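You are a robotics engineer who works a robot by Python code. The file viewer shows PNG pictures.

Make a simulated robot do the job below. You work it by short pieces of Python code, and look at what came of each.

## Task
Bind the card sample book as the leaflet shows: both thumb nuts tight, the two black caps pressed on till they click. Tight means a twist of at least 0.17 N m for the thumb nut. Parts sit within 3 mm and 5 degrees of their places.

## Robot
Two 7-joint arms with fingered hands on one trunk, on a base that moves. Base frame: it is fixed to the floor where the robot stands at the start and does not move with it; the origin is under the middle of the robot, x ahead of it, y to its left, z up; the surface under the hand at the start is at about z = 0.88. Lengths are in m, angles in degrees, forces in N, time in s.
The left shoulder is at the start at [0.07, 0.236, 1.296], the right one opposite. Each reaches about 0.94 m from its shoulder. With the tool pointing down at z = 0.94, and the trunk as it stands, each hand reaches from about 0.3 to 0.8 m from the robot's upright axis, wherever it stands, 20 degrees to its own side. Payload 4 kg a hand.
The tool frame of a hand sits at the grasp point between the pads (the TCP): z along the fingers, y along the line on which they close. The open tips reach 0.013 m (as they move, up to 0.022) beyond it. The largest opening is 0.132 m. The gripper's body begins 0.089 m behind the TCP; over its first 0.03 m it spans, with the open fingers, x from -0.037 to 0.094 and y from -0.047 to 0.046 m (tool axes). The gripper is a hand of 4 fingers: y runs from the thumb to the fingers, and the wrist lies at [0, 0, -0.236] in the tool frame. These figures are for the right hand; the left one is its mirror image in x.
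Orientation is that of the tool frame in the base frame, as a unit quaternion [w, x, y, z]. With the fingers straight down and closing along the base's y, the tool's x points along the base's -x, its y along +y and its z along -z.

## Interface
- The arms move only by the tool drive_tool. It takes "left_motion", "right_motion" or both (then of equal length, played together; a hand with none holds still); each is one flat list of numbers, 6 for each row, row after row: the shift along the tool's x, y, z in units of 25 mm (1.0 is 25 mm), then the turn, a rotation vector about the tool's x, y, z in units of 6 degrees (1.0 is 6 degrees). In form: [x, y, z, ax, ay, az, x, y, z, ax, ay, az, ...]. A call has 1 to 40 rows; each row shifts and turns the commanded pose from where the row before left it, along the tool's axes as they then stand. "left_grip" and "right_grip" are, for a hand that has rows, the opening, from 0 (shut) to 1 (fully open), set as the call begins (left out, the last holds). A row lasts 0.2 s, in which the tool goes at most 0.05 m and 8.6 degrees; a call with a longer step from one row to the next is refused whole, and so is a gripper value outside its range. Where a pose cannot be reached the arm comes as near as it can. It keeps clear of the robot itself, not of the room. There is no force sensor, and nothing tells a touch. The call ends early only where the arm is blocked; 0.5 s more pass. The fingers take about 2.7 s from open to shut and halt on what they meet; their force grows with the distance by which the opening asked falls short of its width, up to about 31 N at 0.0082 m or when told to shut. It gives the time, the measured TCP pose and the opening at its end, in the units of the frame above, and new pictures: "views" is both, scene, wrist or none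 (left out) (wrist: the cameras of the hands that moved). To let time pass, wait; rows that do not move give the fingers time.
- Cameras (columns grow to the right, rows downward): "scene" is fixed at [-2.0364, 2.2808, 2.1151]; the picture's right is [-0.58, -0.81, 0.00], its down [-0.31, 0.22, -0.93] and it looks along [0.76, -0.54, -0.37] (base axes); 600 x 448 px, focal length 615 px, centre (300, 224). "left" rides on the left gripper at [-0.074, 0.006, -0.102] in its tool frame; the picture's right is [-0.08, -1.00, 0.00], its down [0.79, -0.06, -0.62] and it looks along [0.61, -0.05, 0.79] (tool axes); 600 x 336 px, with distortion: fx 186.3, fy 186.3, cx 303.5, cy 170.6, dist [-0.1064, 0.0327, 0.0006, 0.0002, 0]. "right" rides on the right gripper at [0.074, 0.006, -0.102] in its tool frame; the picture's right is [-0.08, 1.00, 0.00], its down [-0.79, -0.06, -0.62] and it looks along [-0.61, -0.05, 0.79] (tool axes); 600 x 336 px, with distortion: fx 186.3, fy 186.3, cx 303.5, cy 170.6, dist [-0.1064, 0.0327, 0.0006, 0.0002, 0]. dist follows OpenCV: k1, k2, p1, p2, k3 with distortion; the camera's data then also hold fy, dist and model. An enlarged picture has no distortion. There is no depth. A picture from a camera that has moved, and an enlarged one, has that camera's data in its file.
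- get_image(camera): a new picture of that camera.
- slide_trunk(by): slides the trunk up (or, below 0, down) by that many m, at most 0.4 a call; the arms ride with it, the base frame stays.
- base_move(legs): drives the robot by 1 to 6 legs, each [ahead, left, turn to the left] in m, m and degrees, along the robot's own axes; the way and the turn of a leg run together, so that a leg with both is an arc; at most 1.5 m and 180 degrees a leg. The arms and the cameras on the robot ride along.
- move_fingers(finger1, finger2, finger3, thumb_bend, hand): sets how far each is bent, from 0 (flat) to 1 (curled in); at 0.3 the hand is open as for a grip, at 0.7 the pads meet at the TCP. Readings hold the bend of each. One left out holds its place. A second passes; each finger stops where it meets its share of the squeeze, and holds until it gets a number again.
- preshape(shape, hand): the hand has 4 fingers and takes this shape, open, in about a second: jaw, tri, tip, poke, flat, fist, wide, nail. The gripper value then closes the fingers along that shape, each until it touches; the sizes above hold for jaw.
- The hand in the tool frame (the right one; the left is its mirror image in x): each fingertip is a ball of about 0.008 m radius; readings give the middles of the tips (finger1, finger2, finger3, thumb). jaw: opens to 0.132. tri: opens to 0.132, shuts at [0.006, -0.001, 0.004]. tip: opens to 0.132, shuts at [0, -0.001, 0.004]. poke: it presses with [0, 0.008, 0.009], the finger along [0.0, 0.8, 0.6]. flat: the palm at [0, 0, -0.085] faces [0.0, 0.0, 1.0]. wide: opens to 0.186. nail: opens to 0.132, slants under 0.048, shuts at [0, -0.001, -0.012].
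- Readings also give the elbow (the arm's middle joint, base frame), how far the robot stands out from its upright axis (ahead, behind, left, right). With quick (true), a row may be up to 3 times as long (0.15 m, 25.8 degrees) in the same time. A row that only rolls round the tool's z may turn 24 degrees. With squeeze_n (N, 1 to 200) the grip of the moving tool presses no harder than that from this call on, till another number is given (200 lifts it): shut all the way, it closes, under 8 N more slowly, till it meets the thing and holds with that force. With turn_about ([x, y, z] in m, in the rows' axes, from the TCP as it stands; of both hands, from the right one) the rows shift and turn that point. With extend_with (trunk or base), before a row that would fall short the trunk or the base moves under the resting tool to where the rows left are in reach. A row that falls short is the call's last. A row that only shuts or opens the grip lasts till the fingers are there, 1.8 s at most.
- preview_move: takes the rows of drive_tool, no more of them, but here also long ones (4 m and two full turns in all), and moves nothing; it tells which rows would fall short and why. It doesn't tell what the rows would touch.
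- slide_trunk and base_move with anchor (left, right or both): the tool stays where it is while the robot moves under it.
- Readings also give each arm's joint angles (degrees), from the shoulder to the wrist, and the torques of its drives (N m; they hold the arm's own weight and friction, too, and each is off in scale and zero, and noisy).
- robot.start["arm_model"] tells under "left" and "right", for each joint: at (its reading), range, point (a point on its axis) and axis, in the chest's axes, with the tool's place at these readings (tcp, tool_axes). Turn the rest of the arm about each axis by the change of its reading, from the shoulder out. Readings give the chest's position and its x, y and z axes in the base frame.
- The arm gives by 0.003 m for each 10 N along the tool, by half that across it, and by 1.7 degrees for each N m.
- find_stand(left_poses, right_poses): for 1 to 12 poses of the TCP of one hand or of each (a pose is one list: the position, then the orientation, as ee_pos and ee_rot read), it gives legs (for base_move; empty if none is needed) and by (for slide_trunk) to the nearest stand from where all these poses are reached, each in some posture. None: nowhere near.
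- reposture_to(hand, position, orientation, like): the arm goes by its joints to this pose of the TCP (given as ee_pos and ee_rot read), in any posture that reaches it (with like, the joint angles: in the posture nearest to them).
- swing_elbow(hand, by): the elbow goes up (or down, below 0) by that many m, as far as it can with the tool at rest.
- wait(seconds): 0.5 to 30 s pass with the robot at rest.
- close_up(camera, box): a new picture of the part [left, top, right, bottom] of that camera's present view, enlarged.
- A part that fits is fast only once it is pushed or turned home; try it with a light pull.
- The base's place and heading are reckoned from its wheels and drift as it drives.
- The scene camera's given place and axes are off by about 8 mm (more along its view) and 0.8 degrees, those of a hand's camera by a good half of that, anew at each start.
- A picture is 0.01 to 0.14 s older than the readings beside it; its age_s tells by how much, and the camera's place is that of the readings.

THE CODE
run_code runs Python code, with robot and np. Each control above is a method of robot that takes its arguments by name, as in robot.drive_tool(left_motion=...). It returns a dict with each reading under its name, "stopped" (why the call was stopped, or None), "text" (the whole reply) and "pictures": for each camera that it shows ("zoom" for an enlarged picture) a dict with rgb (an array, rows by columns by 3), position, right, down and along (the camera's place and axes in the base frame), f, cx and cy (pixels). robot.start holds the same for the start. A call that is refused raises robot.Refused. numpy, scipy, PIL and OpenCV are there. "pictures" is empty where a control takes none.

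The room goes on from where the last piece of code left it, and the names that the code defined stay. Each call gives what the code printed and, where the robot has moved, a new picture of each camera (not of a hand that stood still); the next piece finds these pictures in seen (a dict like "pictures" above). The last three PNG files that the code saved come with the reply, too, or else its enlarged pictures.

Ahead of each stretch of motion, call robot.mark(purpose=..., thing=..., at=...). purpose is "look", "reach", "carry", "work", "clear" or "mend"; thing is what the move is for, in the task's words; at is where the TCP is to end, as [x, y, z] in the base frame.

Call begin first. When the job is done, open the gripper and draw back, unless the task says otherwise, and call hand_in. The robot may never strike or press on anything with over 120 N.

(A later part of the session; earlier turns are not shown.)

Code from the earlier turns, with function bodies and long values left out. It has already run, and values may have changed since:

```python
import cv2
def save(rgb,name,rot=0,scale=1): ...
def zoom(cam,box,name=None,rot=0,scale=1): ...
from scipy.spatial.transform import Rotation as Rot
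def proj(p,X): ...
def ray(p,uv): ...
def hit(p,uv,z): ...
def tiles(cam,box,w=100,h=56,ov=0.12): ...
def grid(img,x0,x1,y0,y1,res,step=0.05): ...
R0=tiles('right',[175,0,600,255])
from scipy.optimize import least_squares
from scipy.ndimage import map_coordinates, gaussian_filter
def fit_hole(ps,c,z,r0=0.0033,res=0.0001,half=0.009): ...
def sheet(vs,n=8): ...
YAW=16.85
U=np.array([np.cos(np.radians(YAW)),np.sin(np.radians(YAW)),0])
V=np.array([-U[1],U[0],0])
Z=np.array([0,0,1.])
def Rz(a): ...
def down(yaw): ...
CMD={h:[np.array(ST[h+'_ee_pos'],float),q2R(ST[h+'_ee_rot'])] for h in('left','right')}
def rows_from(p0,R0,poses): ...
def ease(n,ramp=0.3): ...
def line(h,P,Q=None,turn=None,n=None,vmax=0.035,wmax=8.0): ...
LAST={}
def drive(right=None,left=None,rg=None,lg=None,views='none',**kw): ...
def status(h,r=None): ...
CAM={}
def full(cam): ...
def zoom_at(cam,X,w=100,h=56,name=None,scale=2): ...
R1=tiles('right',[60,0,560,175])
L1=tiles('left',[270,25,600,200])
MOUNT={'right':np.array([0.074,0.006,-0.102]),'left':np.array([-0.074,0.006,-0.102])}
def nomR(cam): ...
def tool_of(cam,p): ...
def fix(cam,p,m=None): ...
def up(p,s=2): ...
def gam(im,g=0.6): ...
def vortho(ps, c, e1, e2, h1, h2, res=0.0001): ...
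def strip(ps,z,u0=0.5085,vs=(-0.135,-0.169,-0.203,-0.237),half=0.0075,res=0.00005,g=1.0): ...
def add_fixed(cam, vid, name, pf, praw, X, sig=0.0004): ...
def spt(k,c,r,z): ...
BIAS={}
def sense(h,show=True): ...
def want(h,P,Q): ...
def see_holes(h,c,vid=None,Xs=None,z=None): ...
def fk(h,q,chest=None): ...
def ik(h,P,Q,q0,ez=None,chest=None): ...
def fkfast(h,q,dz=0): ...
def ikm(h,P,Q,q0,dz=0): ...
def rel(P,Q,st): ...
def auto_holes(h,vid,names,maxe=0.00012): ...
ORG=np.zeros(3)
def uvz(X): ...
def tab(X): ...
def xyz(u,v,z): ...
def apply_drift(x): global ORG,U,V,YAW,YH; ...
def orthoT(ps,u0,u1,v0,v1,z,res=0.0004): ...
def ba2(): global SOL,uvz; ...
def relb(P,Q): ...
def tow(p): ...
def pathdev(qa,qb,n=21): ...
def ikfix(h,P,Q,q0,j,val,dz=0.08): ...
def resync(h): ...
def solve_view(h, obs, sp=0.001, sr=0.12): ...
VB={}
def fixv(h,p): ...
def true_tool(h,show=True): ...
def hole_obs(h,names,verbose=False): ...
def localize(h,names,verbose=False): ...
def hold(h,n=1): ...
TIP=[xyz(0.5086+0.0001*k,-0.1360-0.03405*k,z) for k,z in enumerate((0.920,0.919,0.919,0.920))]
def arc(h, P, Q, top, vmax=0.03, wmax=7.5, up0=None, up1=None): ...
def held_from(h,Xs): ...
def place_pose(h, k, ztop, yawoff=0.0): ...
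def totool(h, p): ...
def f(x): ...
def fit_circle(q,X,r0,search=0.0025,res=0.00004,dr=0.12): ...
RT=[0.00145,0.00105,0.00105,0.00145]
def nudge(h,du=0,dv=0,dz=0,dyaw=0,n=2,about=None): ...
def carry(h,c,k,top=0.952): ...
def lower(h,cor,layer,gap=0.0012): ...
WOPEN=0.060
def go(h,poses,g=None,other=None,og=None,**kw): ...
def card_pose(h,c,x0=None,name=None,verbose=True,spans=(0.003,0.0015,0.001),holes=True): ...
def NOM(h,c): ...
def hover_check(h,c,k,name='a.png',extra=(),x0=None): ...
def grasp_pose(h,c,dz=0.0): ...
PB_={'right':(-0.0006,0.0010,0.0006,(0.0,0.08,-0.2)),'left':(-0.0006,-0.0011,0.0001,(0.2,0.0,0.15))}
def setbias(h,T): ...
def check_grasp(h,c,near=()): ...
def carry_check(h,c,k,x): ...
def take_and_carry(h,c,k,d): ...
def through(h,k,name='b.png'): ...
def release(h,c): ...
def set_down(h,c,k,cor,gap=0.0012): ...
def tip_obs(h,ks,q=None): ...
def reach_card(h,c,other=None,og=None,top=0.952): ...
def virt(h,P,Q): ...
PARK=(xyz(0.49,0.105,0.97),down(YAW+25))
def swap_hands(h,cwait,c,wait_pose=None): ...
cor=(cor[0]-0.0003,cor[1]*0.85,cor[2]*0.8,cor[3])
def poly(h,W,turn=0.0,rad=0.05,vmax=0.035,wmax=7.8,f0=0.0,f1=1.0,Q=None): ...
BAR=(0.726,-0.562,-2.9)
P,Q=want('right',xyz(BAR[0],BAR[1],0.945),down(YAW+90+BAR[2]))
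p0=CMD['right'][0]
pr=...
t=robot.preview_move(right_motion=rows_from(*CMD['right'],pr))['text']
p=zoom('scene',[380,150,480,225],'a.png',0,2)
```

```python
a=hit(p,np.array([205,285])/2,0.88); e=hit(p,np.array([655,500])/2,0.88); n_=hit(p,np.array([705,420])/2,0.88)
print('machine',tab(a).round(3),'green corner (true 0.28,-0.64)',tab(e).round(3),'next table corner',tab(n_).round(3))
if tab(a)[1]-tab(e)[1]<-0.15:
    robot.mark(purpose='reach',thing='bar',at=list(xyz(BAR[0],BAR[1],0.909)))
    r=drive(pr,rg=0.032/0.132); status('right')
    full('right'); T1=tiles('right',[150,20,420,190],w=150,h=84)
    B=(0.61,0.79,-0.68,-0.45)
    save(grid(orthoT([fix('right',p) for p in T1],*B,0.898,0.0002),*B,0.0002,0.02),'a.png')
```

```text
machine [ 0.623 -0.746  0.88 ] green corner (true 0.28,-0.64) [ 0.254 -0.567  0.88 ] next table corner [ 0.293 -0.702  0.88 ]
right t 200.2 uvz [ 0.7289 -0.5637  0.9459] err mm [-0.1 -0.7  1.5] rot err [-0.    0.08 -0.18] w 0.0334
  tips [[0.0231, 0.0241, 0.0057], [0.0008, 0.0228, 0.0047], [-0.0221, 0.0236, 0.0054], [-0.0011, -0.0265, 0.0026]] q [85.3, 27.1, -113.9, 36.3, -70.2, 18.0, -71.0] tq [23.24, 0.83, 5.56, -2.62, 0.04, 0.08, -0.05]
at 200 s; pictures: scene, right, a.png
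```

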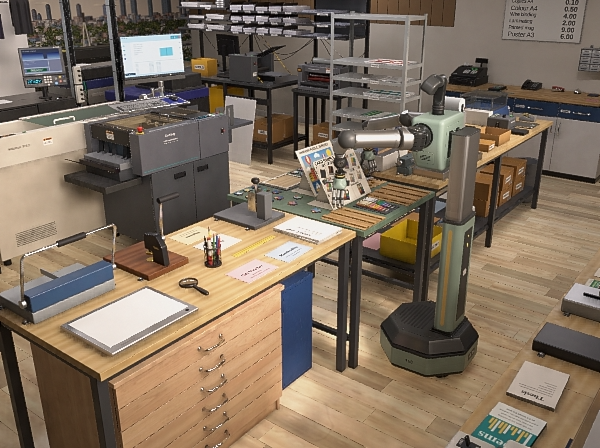

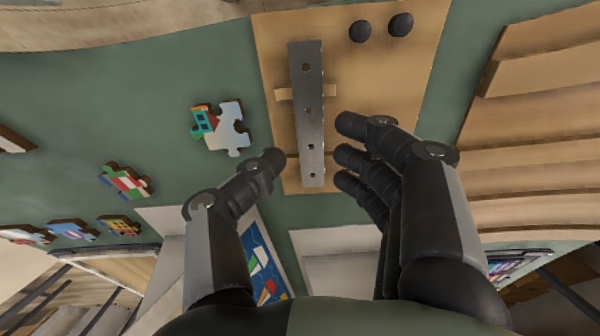

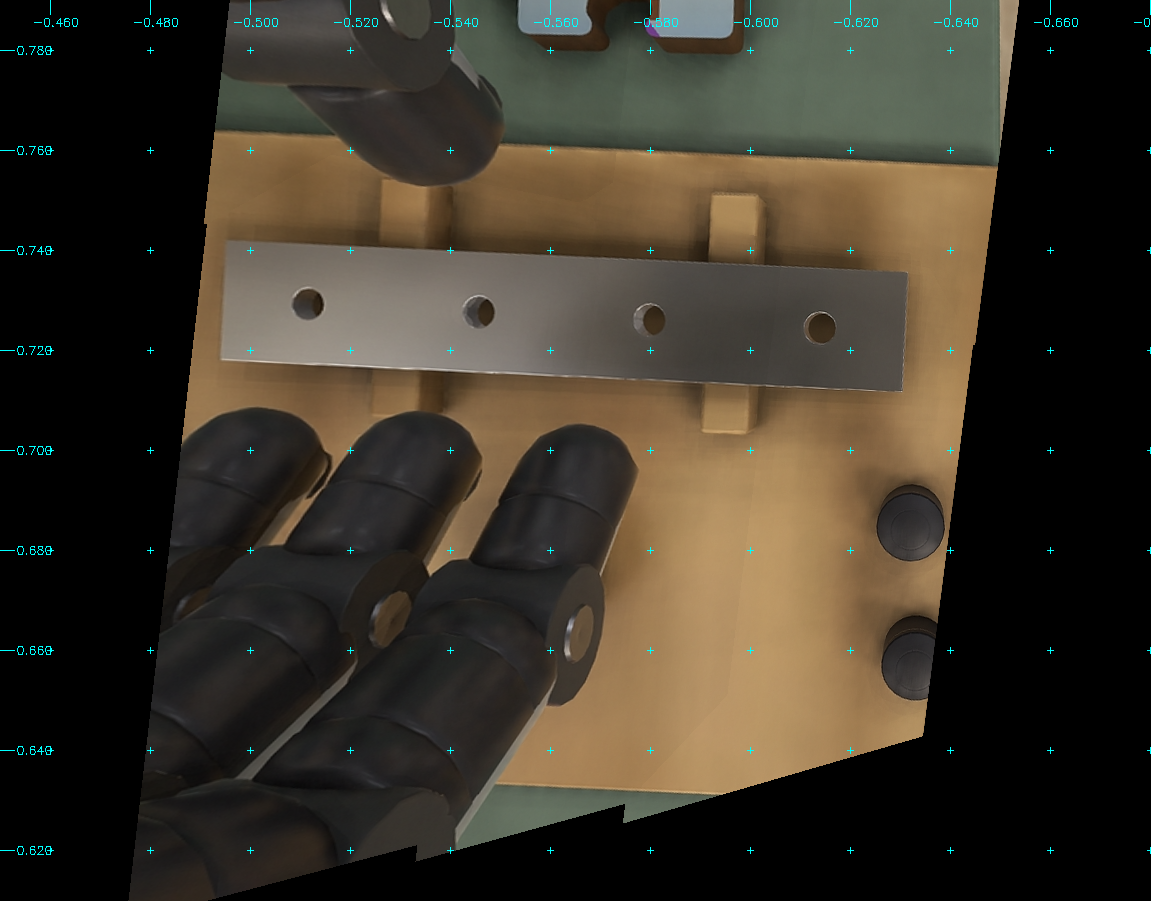

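```python
def old2new(p):
    q=dict(p); Rd=Rz(-0.80974175); q['position']=Rd@p['position']+ORG
    for k in('right','down','along'): q[k]=Rd@p[k]
    return q
R0n=[old2new(fix('right',p)) for p in R0]
def ipt(c,r,z): return xyz(0.79-r*0.0002,-0.45-c*0.0002,z)
BH=[];vs=[]
for c,r_ in((308,304),(479,312),(649,320),(820,328)):
    X=ipt(c,r_,0.898); q=fix('right',zoom_at('right',X,w=70,h=44)); Y,dd,e,v,_=fit_hole([q],X,0.898,r0=0.0032); BH.append(Y); vs.append(v); print(tab(Y).round(4),round(dd*1000,2),round(e*1000,2))
O=q['position']; sc=3*0.03405/np.linalg.norm(BH[0]-BH[3]); BH=[O+(Y-O)*sc for Y in BH]; print([tab(Y).round(4) for Y in BH]); print('tool',tab(tool_of('right',CAM['right'])[0]).round(4),tab(CMD['right'][0]).round(4))
# upright views through the parts' axes, from the start picture
def upright(ps,X,half=0.02,hh=0.016,res=0.0001):
    d=X-ps[0]['position']; d[2]=0; d/=np.linalg.norm(d); e1=np.cross(d,Z)
    im=gam(vortho(ps,X,e1,Z,half,hh,res),0.7).copy()
    return im
ims=[]
for z in(0.8845,0.8955):
    ims.append(np.hstack([grid(gam(orthoT(R0n,u-0.025,u+0.025-1e-9,v-0.02,v+0.02-1e-9,z,0.000133),0.7),u-0.025,u+0.025,v-0.02,v+0.02,0.000133,0.01) for u,v in((0.657,-0.491),(0.672,-0.553),(0.682,-0.632),(0.655,-0.633))]))
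save(np.vstack(ims),'a.png'); save(sheet(vs,4),'b.png')
```

```text
[ 0.7292 -0.5117  0.898 ] 6.22 0.05
[ 0.7277 -0.5456  0.898 ] 6.51 0.08
[ 0.7261 -0.5797  0.898 ] 6.45 0.05
[ 0.7245 -0.6138  0.898 ] 6.48 0.04
[array([ 0.7292, -0.5118,  0.8981]), array([ 0.7277, -0.5457,  0.8981]), array([ 0.7261, -0.5798,  0.8981]), array([ 0.7245, -0.6138,  0.8981])]
tool [ 0.7277 -0.5628  0.9453] [ 0.7266 -0.563   0.9444]
at 200 s; pictures: a.png, b.png
```

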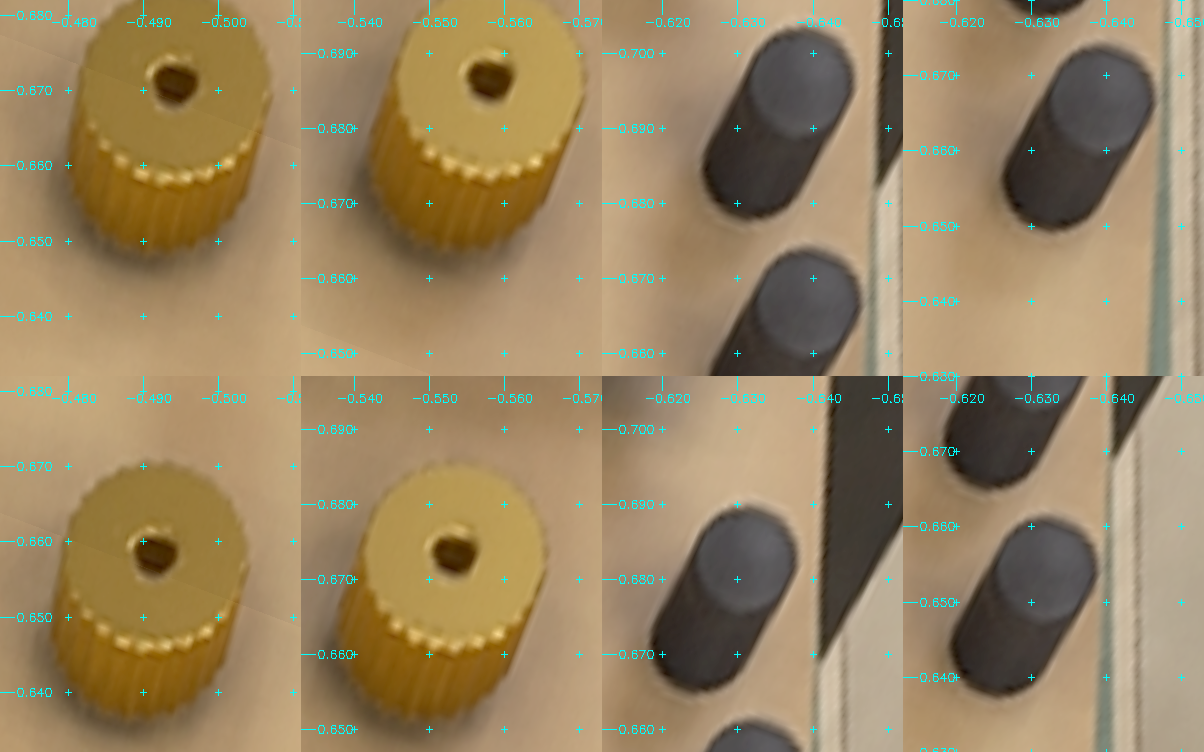

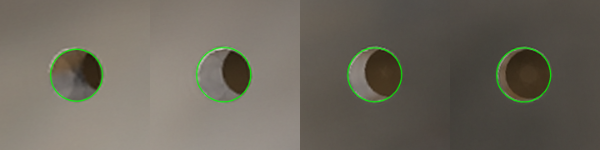

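```python
VB['right']=np.zeros(6); P0,R0_=true_tool('right')
Bc=np.mean(BH,0); Q=down(YAW+90-2.64); P=Bc+Q@np.array([0,0.0025,-0.0105])
r=drive(line('right',*want('right',P,Q),vmax=0.015)); status('right')
r=drive(hold('right',1),rg=0.0,squeeze_n=12); status('right')
full('right'); p=zoom('right',[200,30,440,230]); save(gam(up(p,2),0.8),'a.png')
```

```text
right true tcp [ 0.7277 -0.5628  0.9453] bias [1.12 0.24 0.88] [-0.02  0.04 -0.03] tilt [ 2.000e-02 -5.000e-02 -9.273e+01] | view corr [0. 0. 0.] [0. 0. 0.]
right t 201.4 uvz [ 0.7262 -0.5638  0.9098] err mm [ 0.5 -1.   2.1] rot err [-0.02  0.04 -0.19] w 0.0334
  tips [[0.0231, 0.0241, 0.0057], [0.0008, 0.0228, 0.0047], [-0.0221, 0.0236, 0.0054], [-0.0011, -0.0265, 0.0026]] q [81.7, 24.8, -116.7, 32.4, -66.0, 20.5, -70.4] tq [22.0, 1.7, 4.59, -3.55, 0.11, -0.03, -0.02]
right t 202.7 uvz [ 0.7265 -0.5636  0.9096] err mm [ 0.8 -0.8  1.9] rot err [-0.02  0.04 -0.19] w 0.0154
  tips [[0.0231, 0.0153, 0.0045], [0.0, 0.0135, 0.0047], [-0.0235, 0.0141, 0.0054], [0.0, -0.0188, 0.0045]] q [81.8, 24.8, -116.6, 32.4, -66.1, 20.4, -70.4] tq [22.13, 1.36, 4.44, -3.37, 0.17, 0.13, -0.16]
at 203 s; pictures: scene, right, a.png
```

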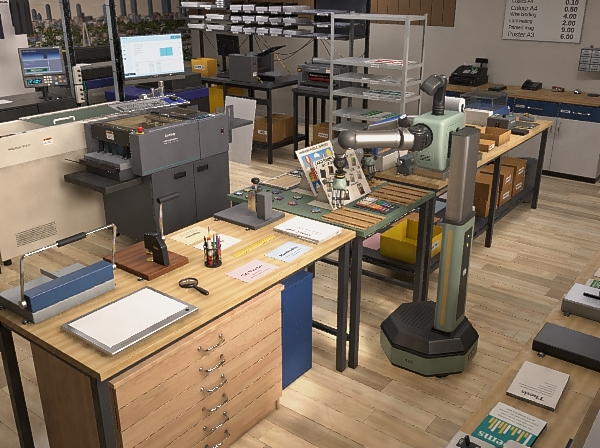

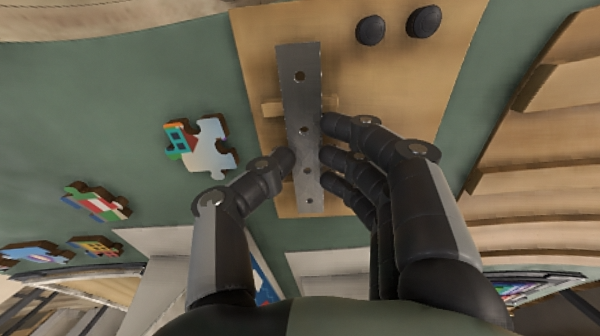

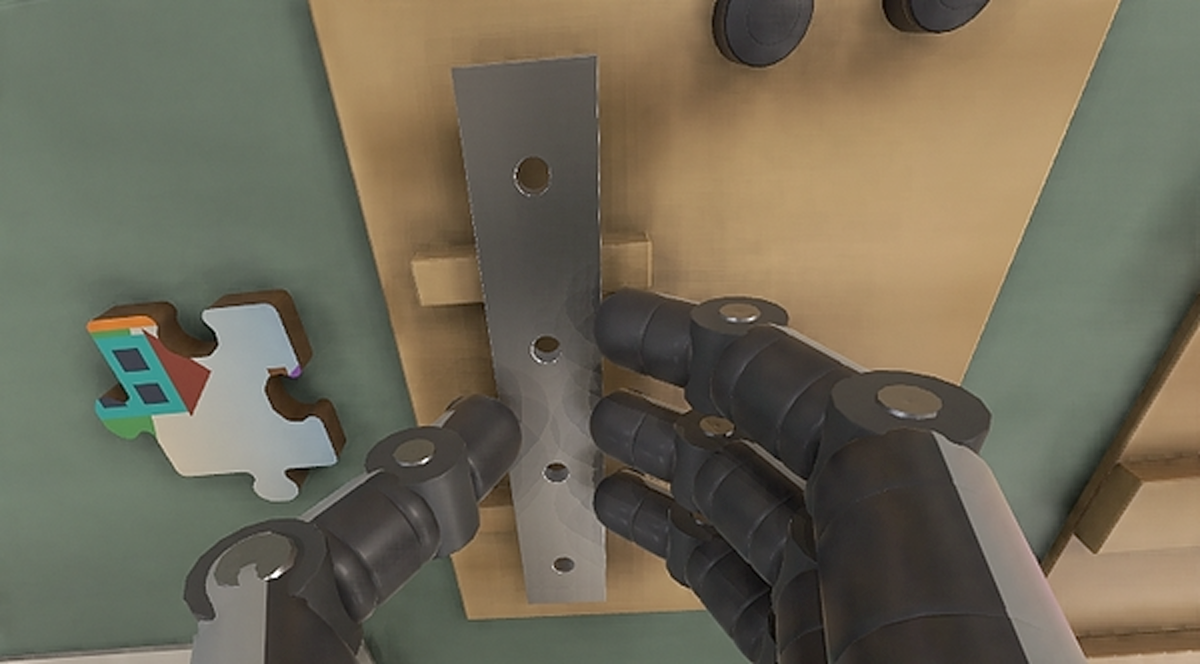

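```python
def bar_pose(x0=(0,-0.0025,0.012,0,0,0),name='a.png',use=(0,1,2,3)):
    h='right'; full(h); x=np.array(x0,float); xp=x.copy(); xs=np.array([-1.5,-0.5,0.5,1.5])*0.03405; ct=totool(h,CAM[h]); pics={}
    for k in use:
        c=proj(ct,x[:3]+[xs[k],0,0]); pics[k]=totool(h,zoom(h,[int(c[0]-35),int(c[1]-22),int(c[0]+35),int(c[1]+22)]))
    pe=zoom(h,[190,30,420,225]); qe=totool(h,pe); fe=gaussian_filter(np.sqrt(np.asarray(pe['rgb'],float)+8),(0.7,0.7,0))
    for it in range(3):
        Rc=Rot.from_rotvec(x[3:]).as_matrix(); T=np.diag([1,-1,-1.])@Rc.T; hol=[];vs=[]
        for k in use:
            q=dict(pics[k]); q['position']=T@(q['position']-x[:3])
            for a in('right','down','along'): q[a]=T@q[a]
            Y,d,e,v,_=fit_hole([q],[xs[k],0,0],0.0,r0=0.0032,half=0.008 if it==0 else 0.0068); hol.append((k,ray(pics[k],proj(q,Y)),d,e)); vs.append(v)
        E=[(np.array([a,s*0.012]),np.array([0,s*1.])) for s in(-1,1) for a in np.r_[np.arange(0.040,0.066,0.003),np.arange(-0.066,-0.052,0.003)]]+[(np.array([s*0.068,y]),np.array([s*1.,0])) for s in(-1,1) for y in np.linspace(-0.009,0.009,5)]
        obs=[]
        for m,nrm in E:
            t=np.linspace(-1,1,81)*(0.003,0.0015,0.001)[it]; M=m+t[:,None]*nrm; uv=proj(qe,x[:3]+np.c_[M,0*t]@Rc.T)
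            pr_=np.stack([map_coordinates(fe[...,j],[uv[:,1]-0.5,uv[:,0]-0.5],order=1,mode='nearest') for j in range(3)],1)
            obs.append((ray(qe,uv[np.linalg.norm(np.gradient(pr_,axis=0),axis=1).argmax()]),m,nrm))
        def f(y):
            R=Rot.from_rotvec(y[3:]).as_matrix(); o=R.T@(qe['position']-y[:3]); out=[]
            def loc(d): d=R.T@d; return (o-d*o[2]/d[2])[:2]
            for k,d,_,e in hol: out+=list((loc(d)-[xs[k],0])/0.00007)*2
            for d,m,nrm in obs: out.append((loc(d)-m)@nrm/0.00025)
            return np.r_[out,(y[3:]-xp[3:])/np.radians([3,1,2]),(y[2]-xp[2])/0.0015]
        s=least_squares(f,x,loss='cauchy' if it else 'soft_l1',x_scale=[.001,.001,.001,.01,.01,.01]); x=s.x
    print('bar in hand',(x[:3]*1000).round(2),np.degrees(x[3:]).round(2),[(round(float(d)*1000,2),round(float(e)*1000,2)) for _,_,d,e in hol],'res',s.fun[:4*len(use)].reshape(-1,4)[:,:2].round(1).tolist(),np.median(np.abs(s.fun)).round(2))
    Rc=Rot.from_rotvec(x[3:]).as_matrix(); im=gam(up(pe,2),0.8)
    cv2.polylines(im,[np.round((proj(qe,x[:3]+np.array([[.068,.012,0],[.068,-.012,0],[-.068,-.012,0],[-.068,.012,0]])@Rc.T)*2-0.5)*16).astype(np.int32)],True,(0,255,0),1,cv2.LINE_AA,4)
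    sh=sheet(vs,8); save(np.vstack([im,sh]),name); return x,np.array([x[:3]+Rc@[a,0,0] for a in xs])
robot.mark(purpose='carry',thing='bar',at=list(xyz(0.506,-0.187,0.920)))
r=drive(nudge('right',dz=0.012,n=4)); status('right')
xb,HBAR=bar_pose()
```

```text
right t 204.0 uvz [ 0.7252 -0.5631  0.9204] err mm [-0.4 -0.3  0.7] rot err [-0.02  0.04 -0.19] w 0.0008
  tips [[0.0235, 0.0059, 0.0043], [-0.0003, 0.0073, 0.0049], [-0.023, 0.0074, 0.0053], [0.0008, -0.0113, 0.0033]] q [83.2, 26.2, -115.7, 35.1, -67.2, 19.2, -70.0] tq [22.81, 1.42, 5.21, -3.33, 0.12, 0.07, -0.17]
bar in hand [ 2.52 -1.29  4.72] [ 2.91  9.4  -0.73] [(8.32, 0.24), (8.32, 0.26), (8.32, 0.34), (5.5, 0.04)] res [[0.1, 29.6], [-0.1, 23.0], [59.8, 40.2], [45.5, 0.0]] 1.46
at 204 s; pictures: scene, right, a.png
```

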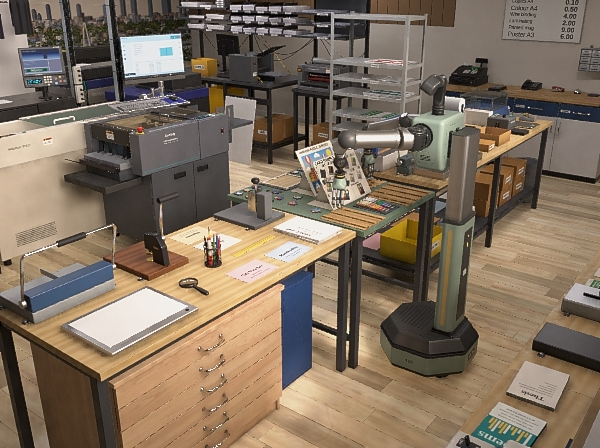

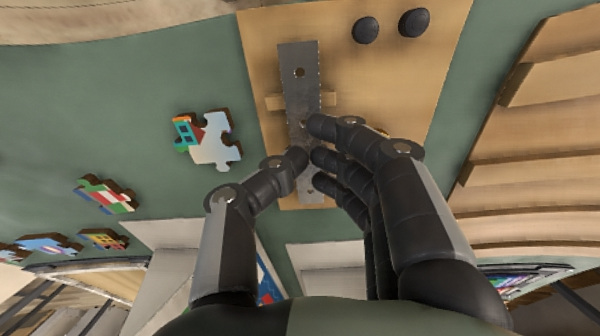

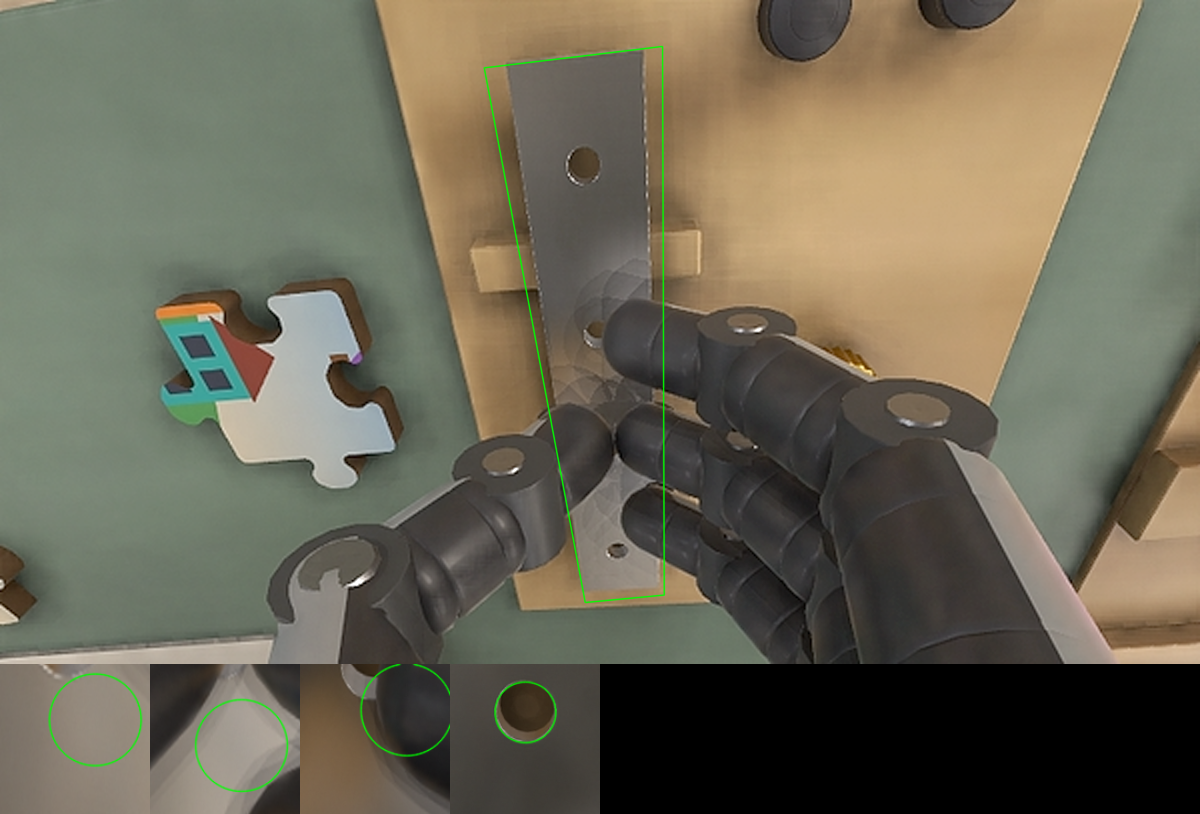

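```python
robot.mark(purpose='mend',thing='bar',at=list(xyz(0.727,-0.563,0.9005)))
r=robot.preshape(shape='tip',hand='right'); LAST.update(r); status('right'); print(r['right_bend'])
xb,HB2=bar_pose((0,-0.0025,0.023,0,0,0))
VB['right']=np.zeros(6); P0,R0_=true_tool('right'); print([tab(P0+R0_@X).round(4) for X in HB2])
```

```text
right t 204.9 uvz [ 0.7248 -0.5634  0.9203] err mm [-0.8 -0.6  0.6] rot err [-0.02  0.04 -0.19] w 0.1318
  tips [[0.0224, 0.099, -0.0085], [0.0, 0.0713, 0.0063], [-0.0234, 0.0962, -0.0069], [0.0, -0.0707, 0.006]] q [83.2, 26.2, -115.8, 35.0, -67.3, 19.3, -70.0] tq [23.27, 0.34, 5.18, -3.55, 0.11, 0.12, -0.09]
[0.05, 0.31, 0.07, 0.32]
bar in hand [ 0.3  -2.8  22.01] [-0.13 -0.09 -0.51] [(6.53, 0.09), (6.49, 0.07), (6.47, 0.05), (6.45, 0.04)] res [[-0.5, 0.0], [0.4, -0.9], [-0.4, 0.1], [0.0, 0.6]] 0.54
right true tcp [ 0.7236 -0.5616  0.9204] bias [0.3  1.27 0.74] [-0.01  0.03 -0.24] tilt [ 1.000e-02  1.000e-02 -9.285e+01] | view corr [0. 0. 0.] [0. 0. 0.]
[array([ 0.7284, -0.511 ,  0.8985]), array([ 0.727 , -0.545 ,  0.8984]), array([ 0.7256, -0.5791,  0.8984]), array([ 0.7243, -0.6131,  0.8983])]
at 205 s; pictures: scene, right, a.png
```

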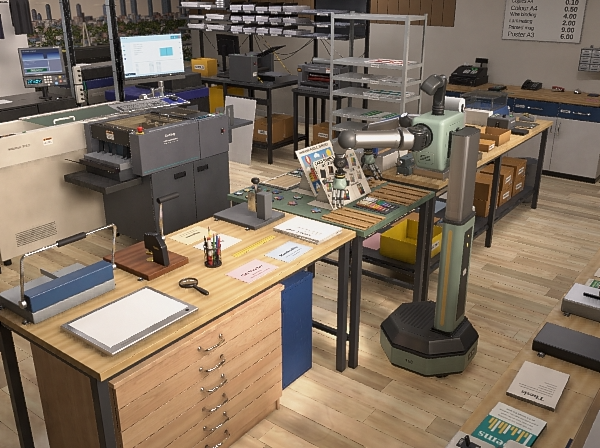

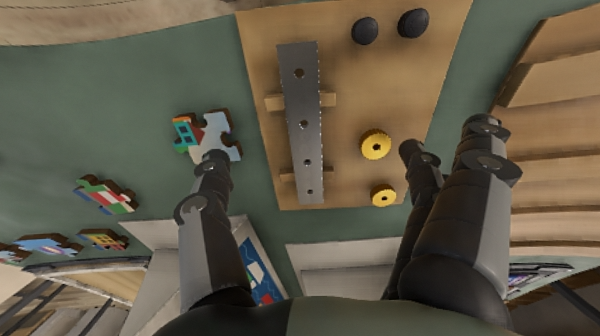

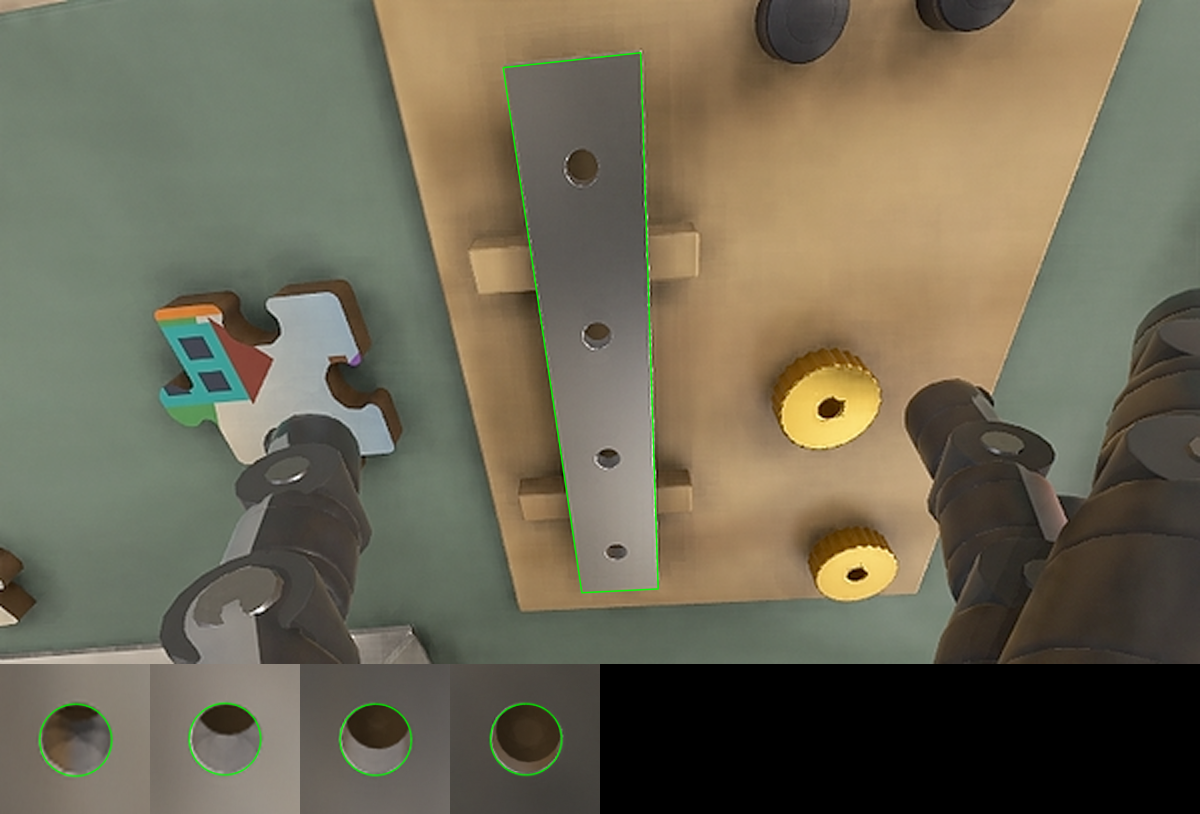

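```python
ps=[fix('right',zoom('right',b)) for b in([345,5,455,66],[335,115,435,171],[335,165,435,221])]
PARTS={'nutA':(0.661,-0.4915),'nutB':(0.676,-0.554),'cap1':(0.6845,-0.632),'cap2':(0.656,-0.633)}
ims=[]
for z in(0.8840,0.8935):
    ims.append(np.hstack([grid(gam(orthoT(ps,u-0.02,u+0.02-1e-9,v-0.02,v+0.02-1e-9,z,0.000133),0.7),u-0.02,u+0.02,v-0.02,v+0.02,0.000133,0.01) for u,v in PARTS.values()]))
save(np.vstack(ims),'b.png'); PS_TRAY=ps
r=drive(hold('right',1),rg=0.034/0.132); status('right')
p,R=CMD['right']
r=drive(line('right',p+R@np.array([xb[0],xb[1]+0.0012,xb[2]-0.0022]),Rz(0.4)@R,n=4)); status('right')
```

```text
right t 207.5 uvz [ 0.725  -0.5633  0.9203] err mm [-0.7 -0.6  0.6] rot err [-0.02  0.04 -0.19] w 0.0341
  tips [[0.0224, 0.1015, -0.0114], [0.0006, 0.0257, 0.0041], [-0.0223, 0.1034, -0.0116], [-0.0001, -0.0275, 0.0029]] q [83.2, 26.2, -115.8, 35.0, -67.2, 19.3, -70.0] tq [23.57, 0.89, 5.13, -3.03, 0.12, 0.02, -0.02]
right t 208.6 uvz [ 0.7275 -0.5623  0.9012] err mm [0.2 0.9 1.3] rot err [-0.06  0.29 -0.02] w 0.0339
  tips [[0.0233, 0.1022, -0.012], [0.0006, 0.0257, 0.0041], [-0.0223, 0.1034, -0.0116], [-0.0001, -0.0275, 0.0029]] q [80.5, 22.5, -118.5, 28.3, -65.2, 23.0, -71.6] tq [23.84, 1.59, 4.4, -4.05, 0.14, -0.07, -0.07]
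at 209 s; pictures: scene, right, b.png
```

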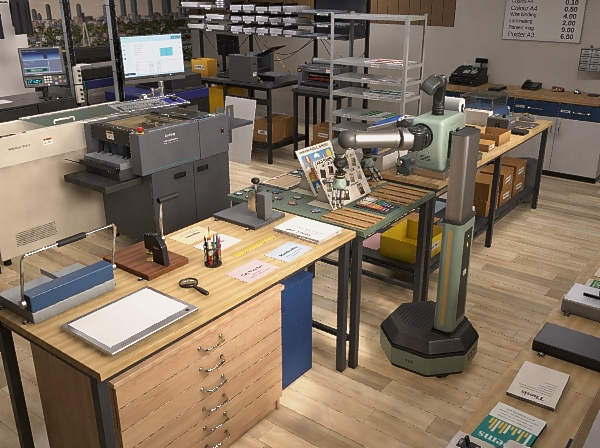

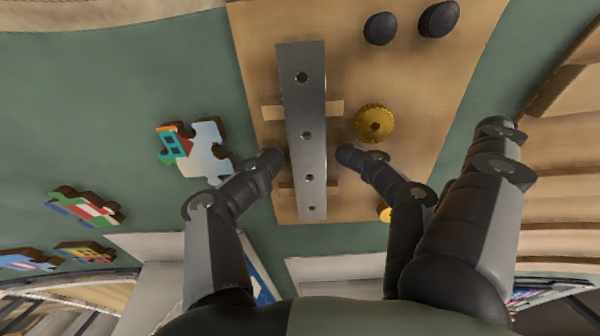

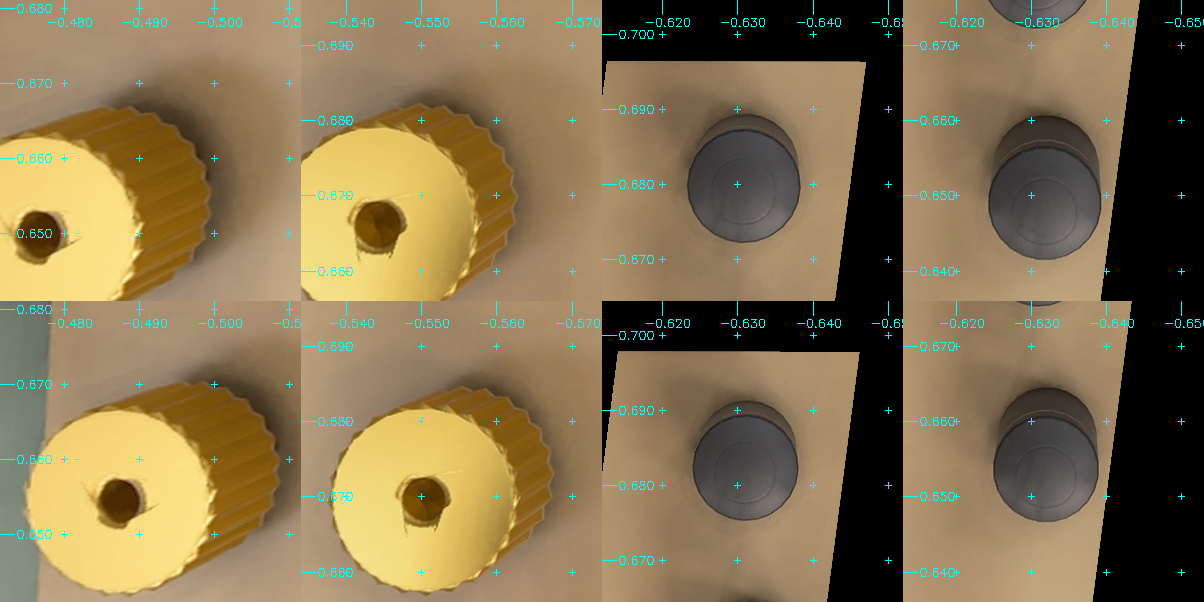

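```python
xb,HB2=bar_pose((0,-0.0012,0.0025,0,0,0),name='b.png')
if abs(xb[2]-0.0018)<0.0012 and abs(xb[0])<0.0015:
    r=drive(hold('right',1),rg=0.0,squeeze_n=10); status('right')
    robot.mark(purpose='carry',thing='bar',at=list(xyz(0.506,-0.187,0.920)))
    r=drive(nudge('right',dz=0.016,n=3)); status('right')
    xb,HBAR=bar_pose(xb)
```

```text
bar in hand [ 1.39 -1.03  1.07] [ 0.25 -0.04  0.02] [(6.42, 0.04), (6.45, 0.06), (6.45, 0.05), (6.46, 0.05)] res [[-0.1, -0.2], [0.3, -0.9], [-0.1, -0.0], [-0.1, 0.8]] 0.38
right t 210.1 uvz [ 0.7279 -0.5625  0.9015] err mm [0.6 0.6 1.6] rot err [ 0.01  0.2  -0.18] w 0.0202
  tips [[0.0228, 0.0944, -0.0051], [0.0003, 0.0164, 0.0051], [-0.0225, 0.0928, -0.0041], [-0.0005, -0.0201, 0.0028]] q [80.5, 22.6, -118.5, 28.4, -65.2, 22.9, -71.5] tq [23.33, 1.33, 4.61, -3.7, 0.14, 0.07, -0.04]
right t 211.2 uvz [ 0.7279 -0.5638  0.9165] err mm [ 0.6 -0.6  0.6] rot err [ 0.01  0.2  -0.18] w 0.0202
  tips [[0.0225, 0.0809, 0.0032], [0.0003, 0.0164, 0.0051], [-0.0232, 0.0797, 0.0033], [-0.0005, -0.0201, 0.0028]] q [82.6, 24.8, -116.8, 32.5, -66.9, 20.7, -71.1] tq [23.56, 1.51, 4.87, -3.11, 0.0, 0.1, -0.12]
bar in hand [ 1.3  -0.18  1.1 ] [ 0.58 -0.31 -0.07] [(6.21, 0.03), (6.24, 0.02), (6.59, 0.03), (6.54, 0.05)] res [[0.2, -0.1], [-0.4, 0.2], [-0.2, -0.7], [0.3, 0.2]] 0.5
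at 211 s; pictures: scene, right, b.png, a.png
```

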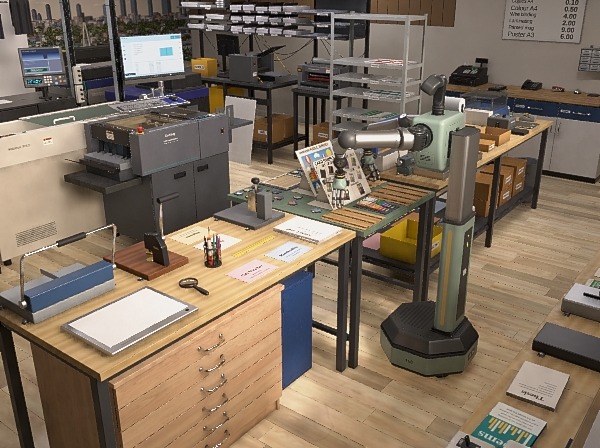

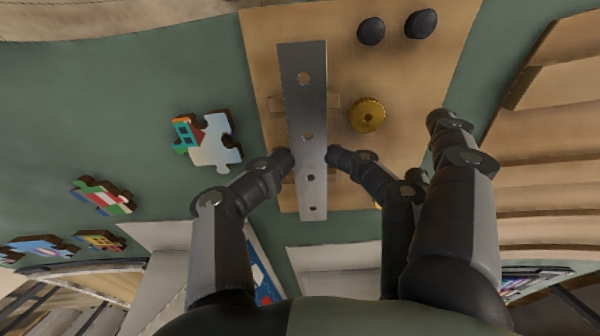

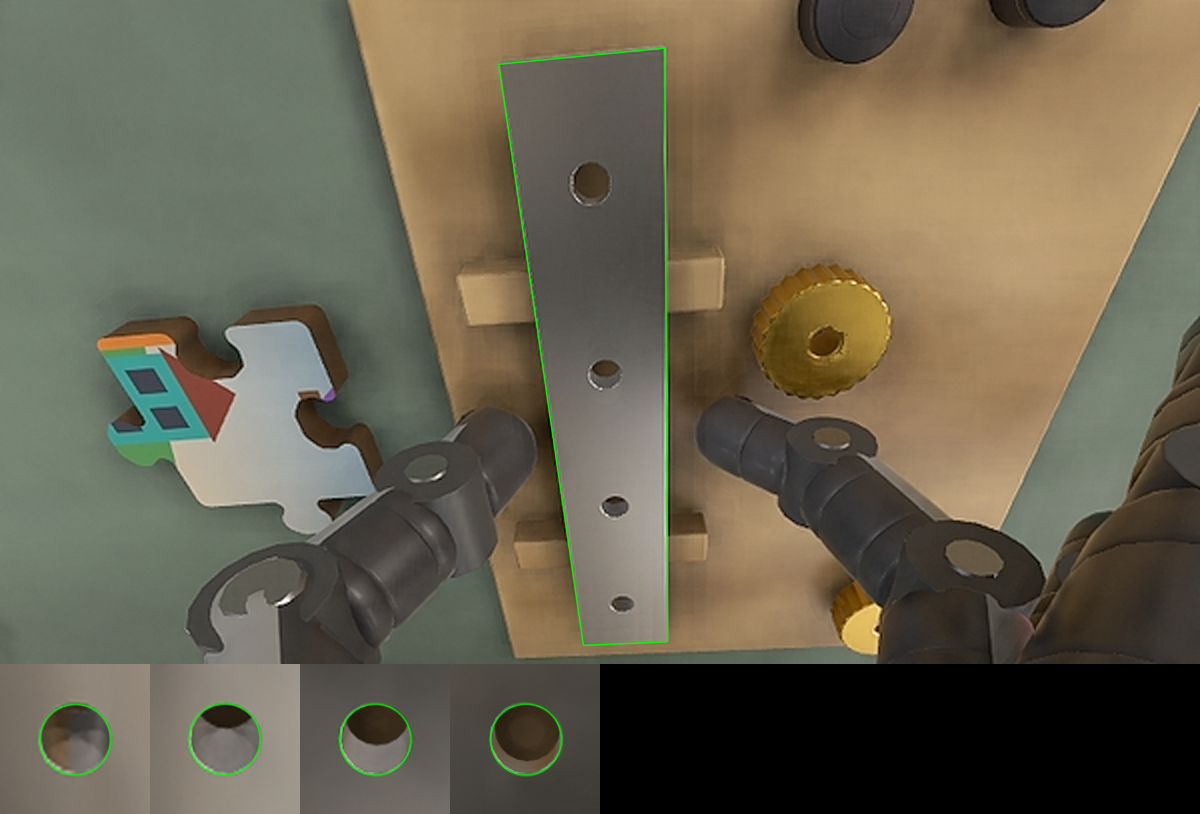

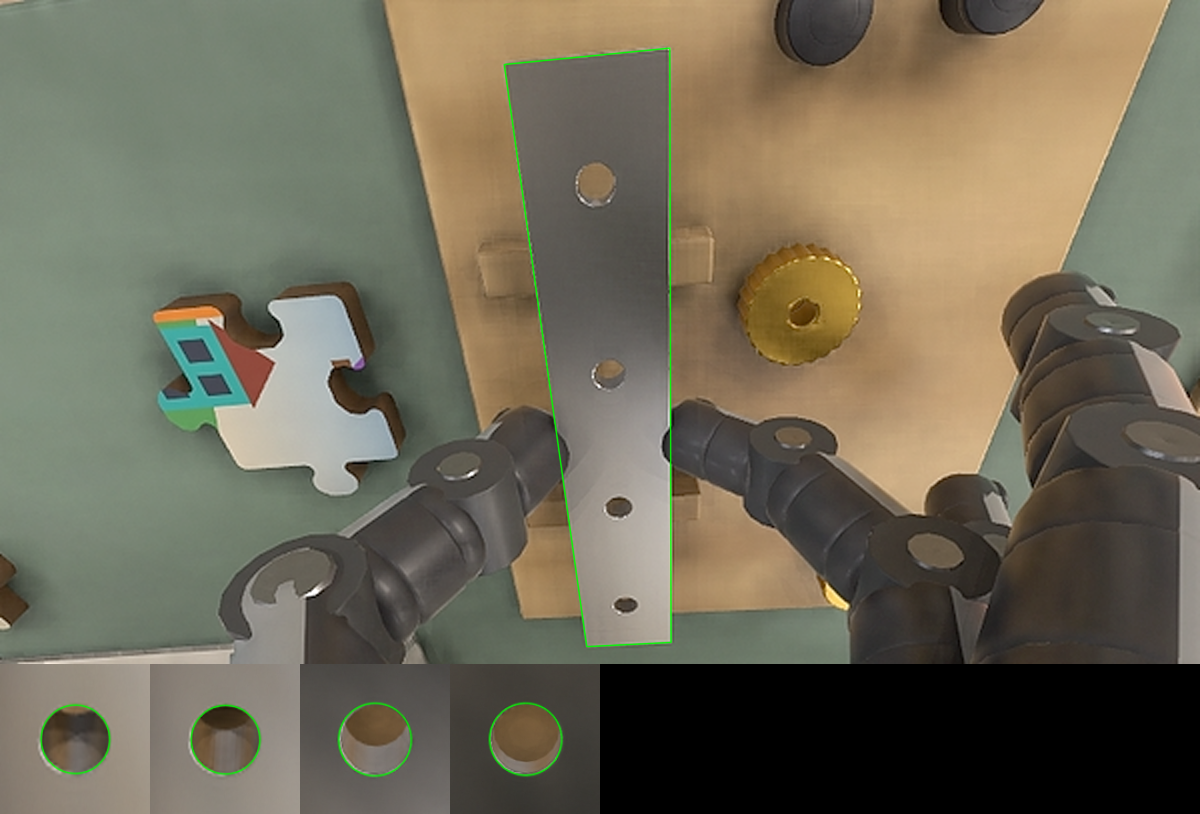

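```python
BIAS['right']=(-0.0005*U+0.0011*V+0.0016*Z,Rot.from_rotvec(np.radians(0.1*U+0.1*V+0.1*Z)).as_matrix())
M=np.mean(TIP,0); M[2]=0.9290; Q=down(YAW+90+0.22+np.degrees(xb[5])); P=M-Q@xb[:3]
Pc,Qc=want('right',P,Q); p0=CMD['right'][0]
pr=poly('right',[np.array([p0[0],p0[1],0.955]),xyz(0.505,-0.555,0.955),np.array([Pc[0],Pc[1],0.955]),Pc],rad=[0.03,0.08,0.022],vmax=0.035,Q=Qc); print(len(pr))
r=drive(pr); status('right')
xb,HBAR=bar_pose(xb)
```

```text
25
right t 217.1 uvz [ 0.5112 -0.1867  0.9291] err mm [-0.3  0.1  0.6] rot err [-0.06  0.12  0.17] w 0.0202
  tips [[0.0232, 0.0783, 0.0032], [0.0003, 0.0164, 0.0051], [-0.0225, 0.0783, 0.0031], [0.0004, -0.0188, 0.0029]] q [86.2, 9.3, -108.9, 91.7, -70.6, -4.5, -4.9] tq [19.43, 0.07, 9.47, 0.23, 0.12, 0.19, -0.07]
bar in hand [ 1.31 -0.31  1.32] [ 1.51 -0.67 -0.09] [(6.5, 0.09), (6.39, 0.06), (6.4, 0.04), (6.45, 0.05)] res [[-0.6, -0.5], [1.2, 1.6], [-0.2, 2.6], [-0.5, 0.1]] 0.67
at 217 s; pictures: scene, right, a.png
```

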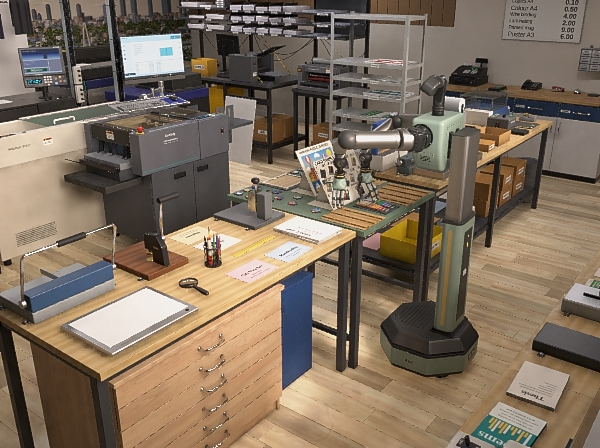

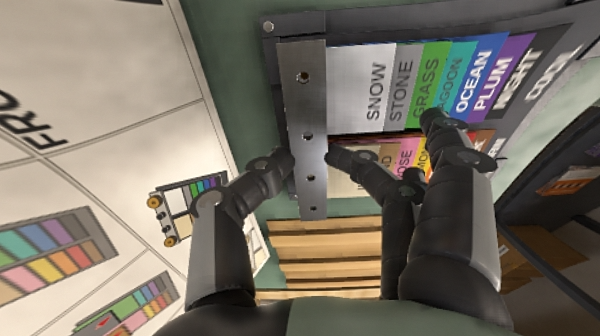

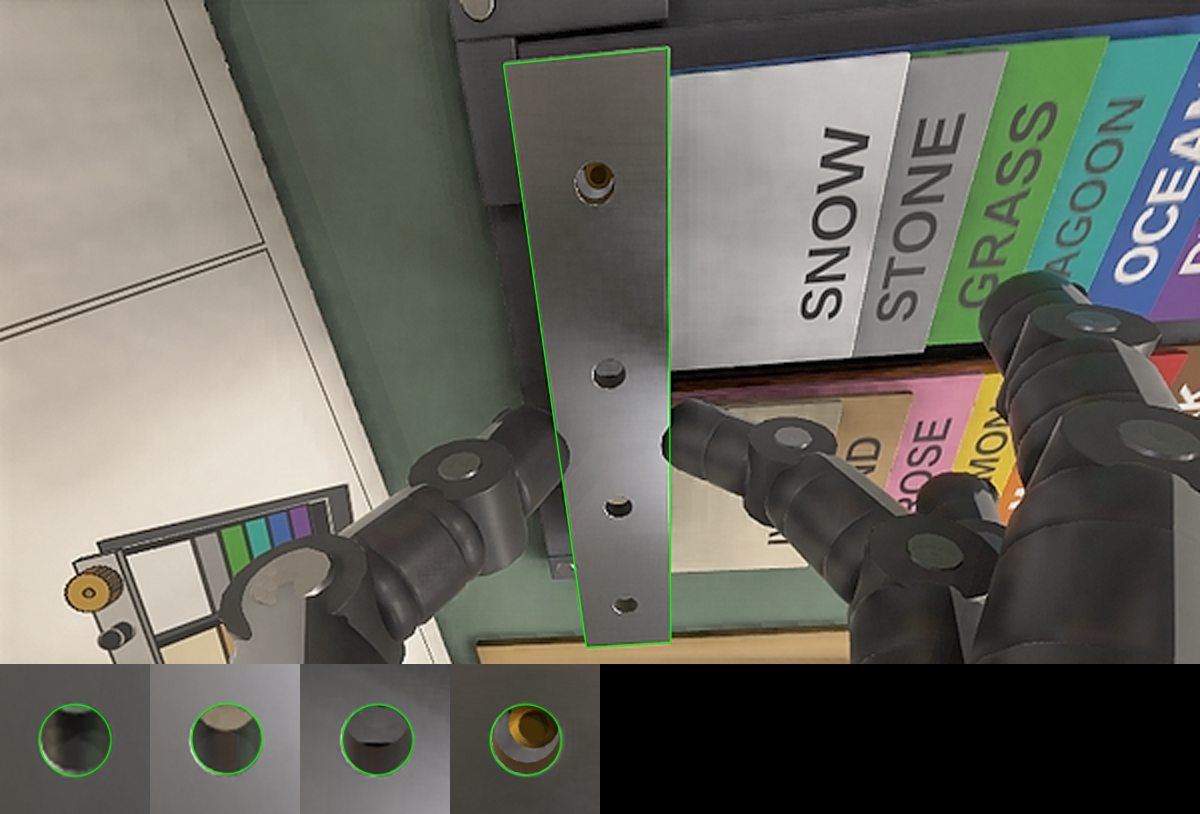

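```python
def fit_disc(qs,X,r0=0.003,search=0.004,res=0.00006):
    half=search+r0*1.5; t=tab(X); B=(t[0]-half,t[0]+half-1e-9,t[1]-half,t[1]+half-1e-9)
    img=orthoT(qs,*B,X[2],res); f=gaussian_filter(np.sqrt(img.astype(float).mean(2)+5),1.5); gy,gx=np.gradient(f)
    ang=np.linspace(0,2*np.pi,48,endpoint=False); ca,sa=np.cos(ang),np.sin(ang); best=(0,half/res,half/res,0)
    for g,rs in((np.arange(-search/res,search/res,2.0),r0/res*np.array([.92,1,1.08])),(np.arange(-2,2.1,0.4),r0/res*np.linspace(.88,1.12,9))):
        CX,CY=np.meshgrid(best[1]+g,best[2]+g); best=(-9,)+best[1:]
        for r in rs:
            xs=CX[...,None]+r*ca; ys=CY[...,None]+r*sa
            G=-(map_coordinates(gx,[ys,xs],order=1)*ca+map_coordinates(gy,[ys,xs],order=1)*sa); S=(np.sign(G)*np.sqrt(np.abs(G))).mean(-1)
            k=np.unravel_index(S.argmax(),S.shape)
            if S[k]>best[0]: best=(S[k],CX[k],CY[k],r)
    sc,cx,cy,r=best; vis=img.copy(); cv2.circle(vis,(int(cx*16),int(cy*16)),int(r*16),(0,255,0),1,cv2.LINE_AA,4)
    return xyz(B[1]-cy*res,B[3]-cx*res,X[2]),r*res,sc,vis
SG={'FL':(0.530,-0.110),'FR':(0.5305,-0.264),'NL':(0.3165,-0.110),'NR':(0.317,-0.2642)}
L1n=[old2new(fix('left',p)) for p in L1]; R1n=[old2new(fix('right',p)) for p in R1]; vs=[]; SCR={}
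for k,(u,v) in SG.items():
    ob=[]
    for nm,qs in(('L1',L1n),('R1',R1n),('R0',R0n),('R4',None)):
        if qs is None or (nm=='R1' and k[0]=='F') or (nm=='R0' and k!='NR'): continue
        Y,r_,sc,vv=fit_disc(qs,xyz(u,v,0.8905)); vs.append(vv); print(k,nm,tab(Y).round(4),round(r_*1000,2),round(sc,2))
print([tab(fit_circle(L1n[int(np.argmin([np.abs(proj(q,TIP[k])-[300,166]).max() for q in L1n]))],TIP[k],RT[k])[0]).round(4) for k in range(4)])
full('right'); ob=[]
for k in('FR','NR'):
    X=xyz(*SG[k],0.8905); q=fix('right',zoom_at('right',X,w=60,h=36)); Y,r_,sc,vv=fit_disc([q],X); vs.append(vv); print(k,tab(Y).round(4),r_,sc); ob.append((X,q,Y))
q=fix('right',zoom_at('right',TIP[3],w=50,h=30)); Y,r_,sc,vv=fit_circle(q,TIP[3],RT[3],search=0.0034); vs.append(vv); print('tip3',tab(Y).round(4),r_,sc); ob.append((TIP[3],q,Y))
save(sheet(vs,5),'a.png'); p=zoom('left',[450,170,530,235],'b.png',0,2)
```

```text
FL L1 [ 0.5298 -0.1091  0.8905] 3.0 0.61
FR L1 [ 0.5306 -0.2624  0.8905] 3.0 0.59
NL L1 [ 0.3168 -0.1099  0.8905] 3.09 0.48
NL R1 [ 0.3162 -0.1113  0.8905] 2.91 0.67
NR L1 [ 0.3176 -0.2632  0.8905] 3.18 0.37
NR R1 [ 0.3168 -0.2647  0.8905] 3.0 0.67
NR R0 [ 0.3176 -0.2652  0.8905] 3.0 0.8
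[array([ 0.5083, -0.1352,  0.92  ]), array([ 0.5085, -0.1692,  0.919 ]), array([ 0.5087, -0.2031,  0.919 ]), array([ 0.5088, -0.237 ,  0.92  ])]
FR [ 0.5306 -0.2651  0.8905] 0.003 0.9723245936113569
NR [ 0.3211 -0.2601  0.8905] 0.00264 0.0
tip3 [ 0.5095 -0.2391  0.92  ] 0.00145 0.7694637456206527
at 217 s; pictures: a.png, b.png
```

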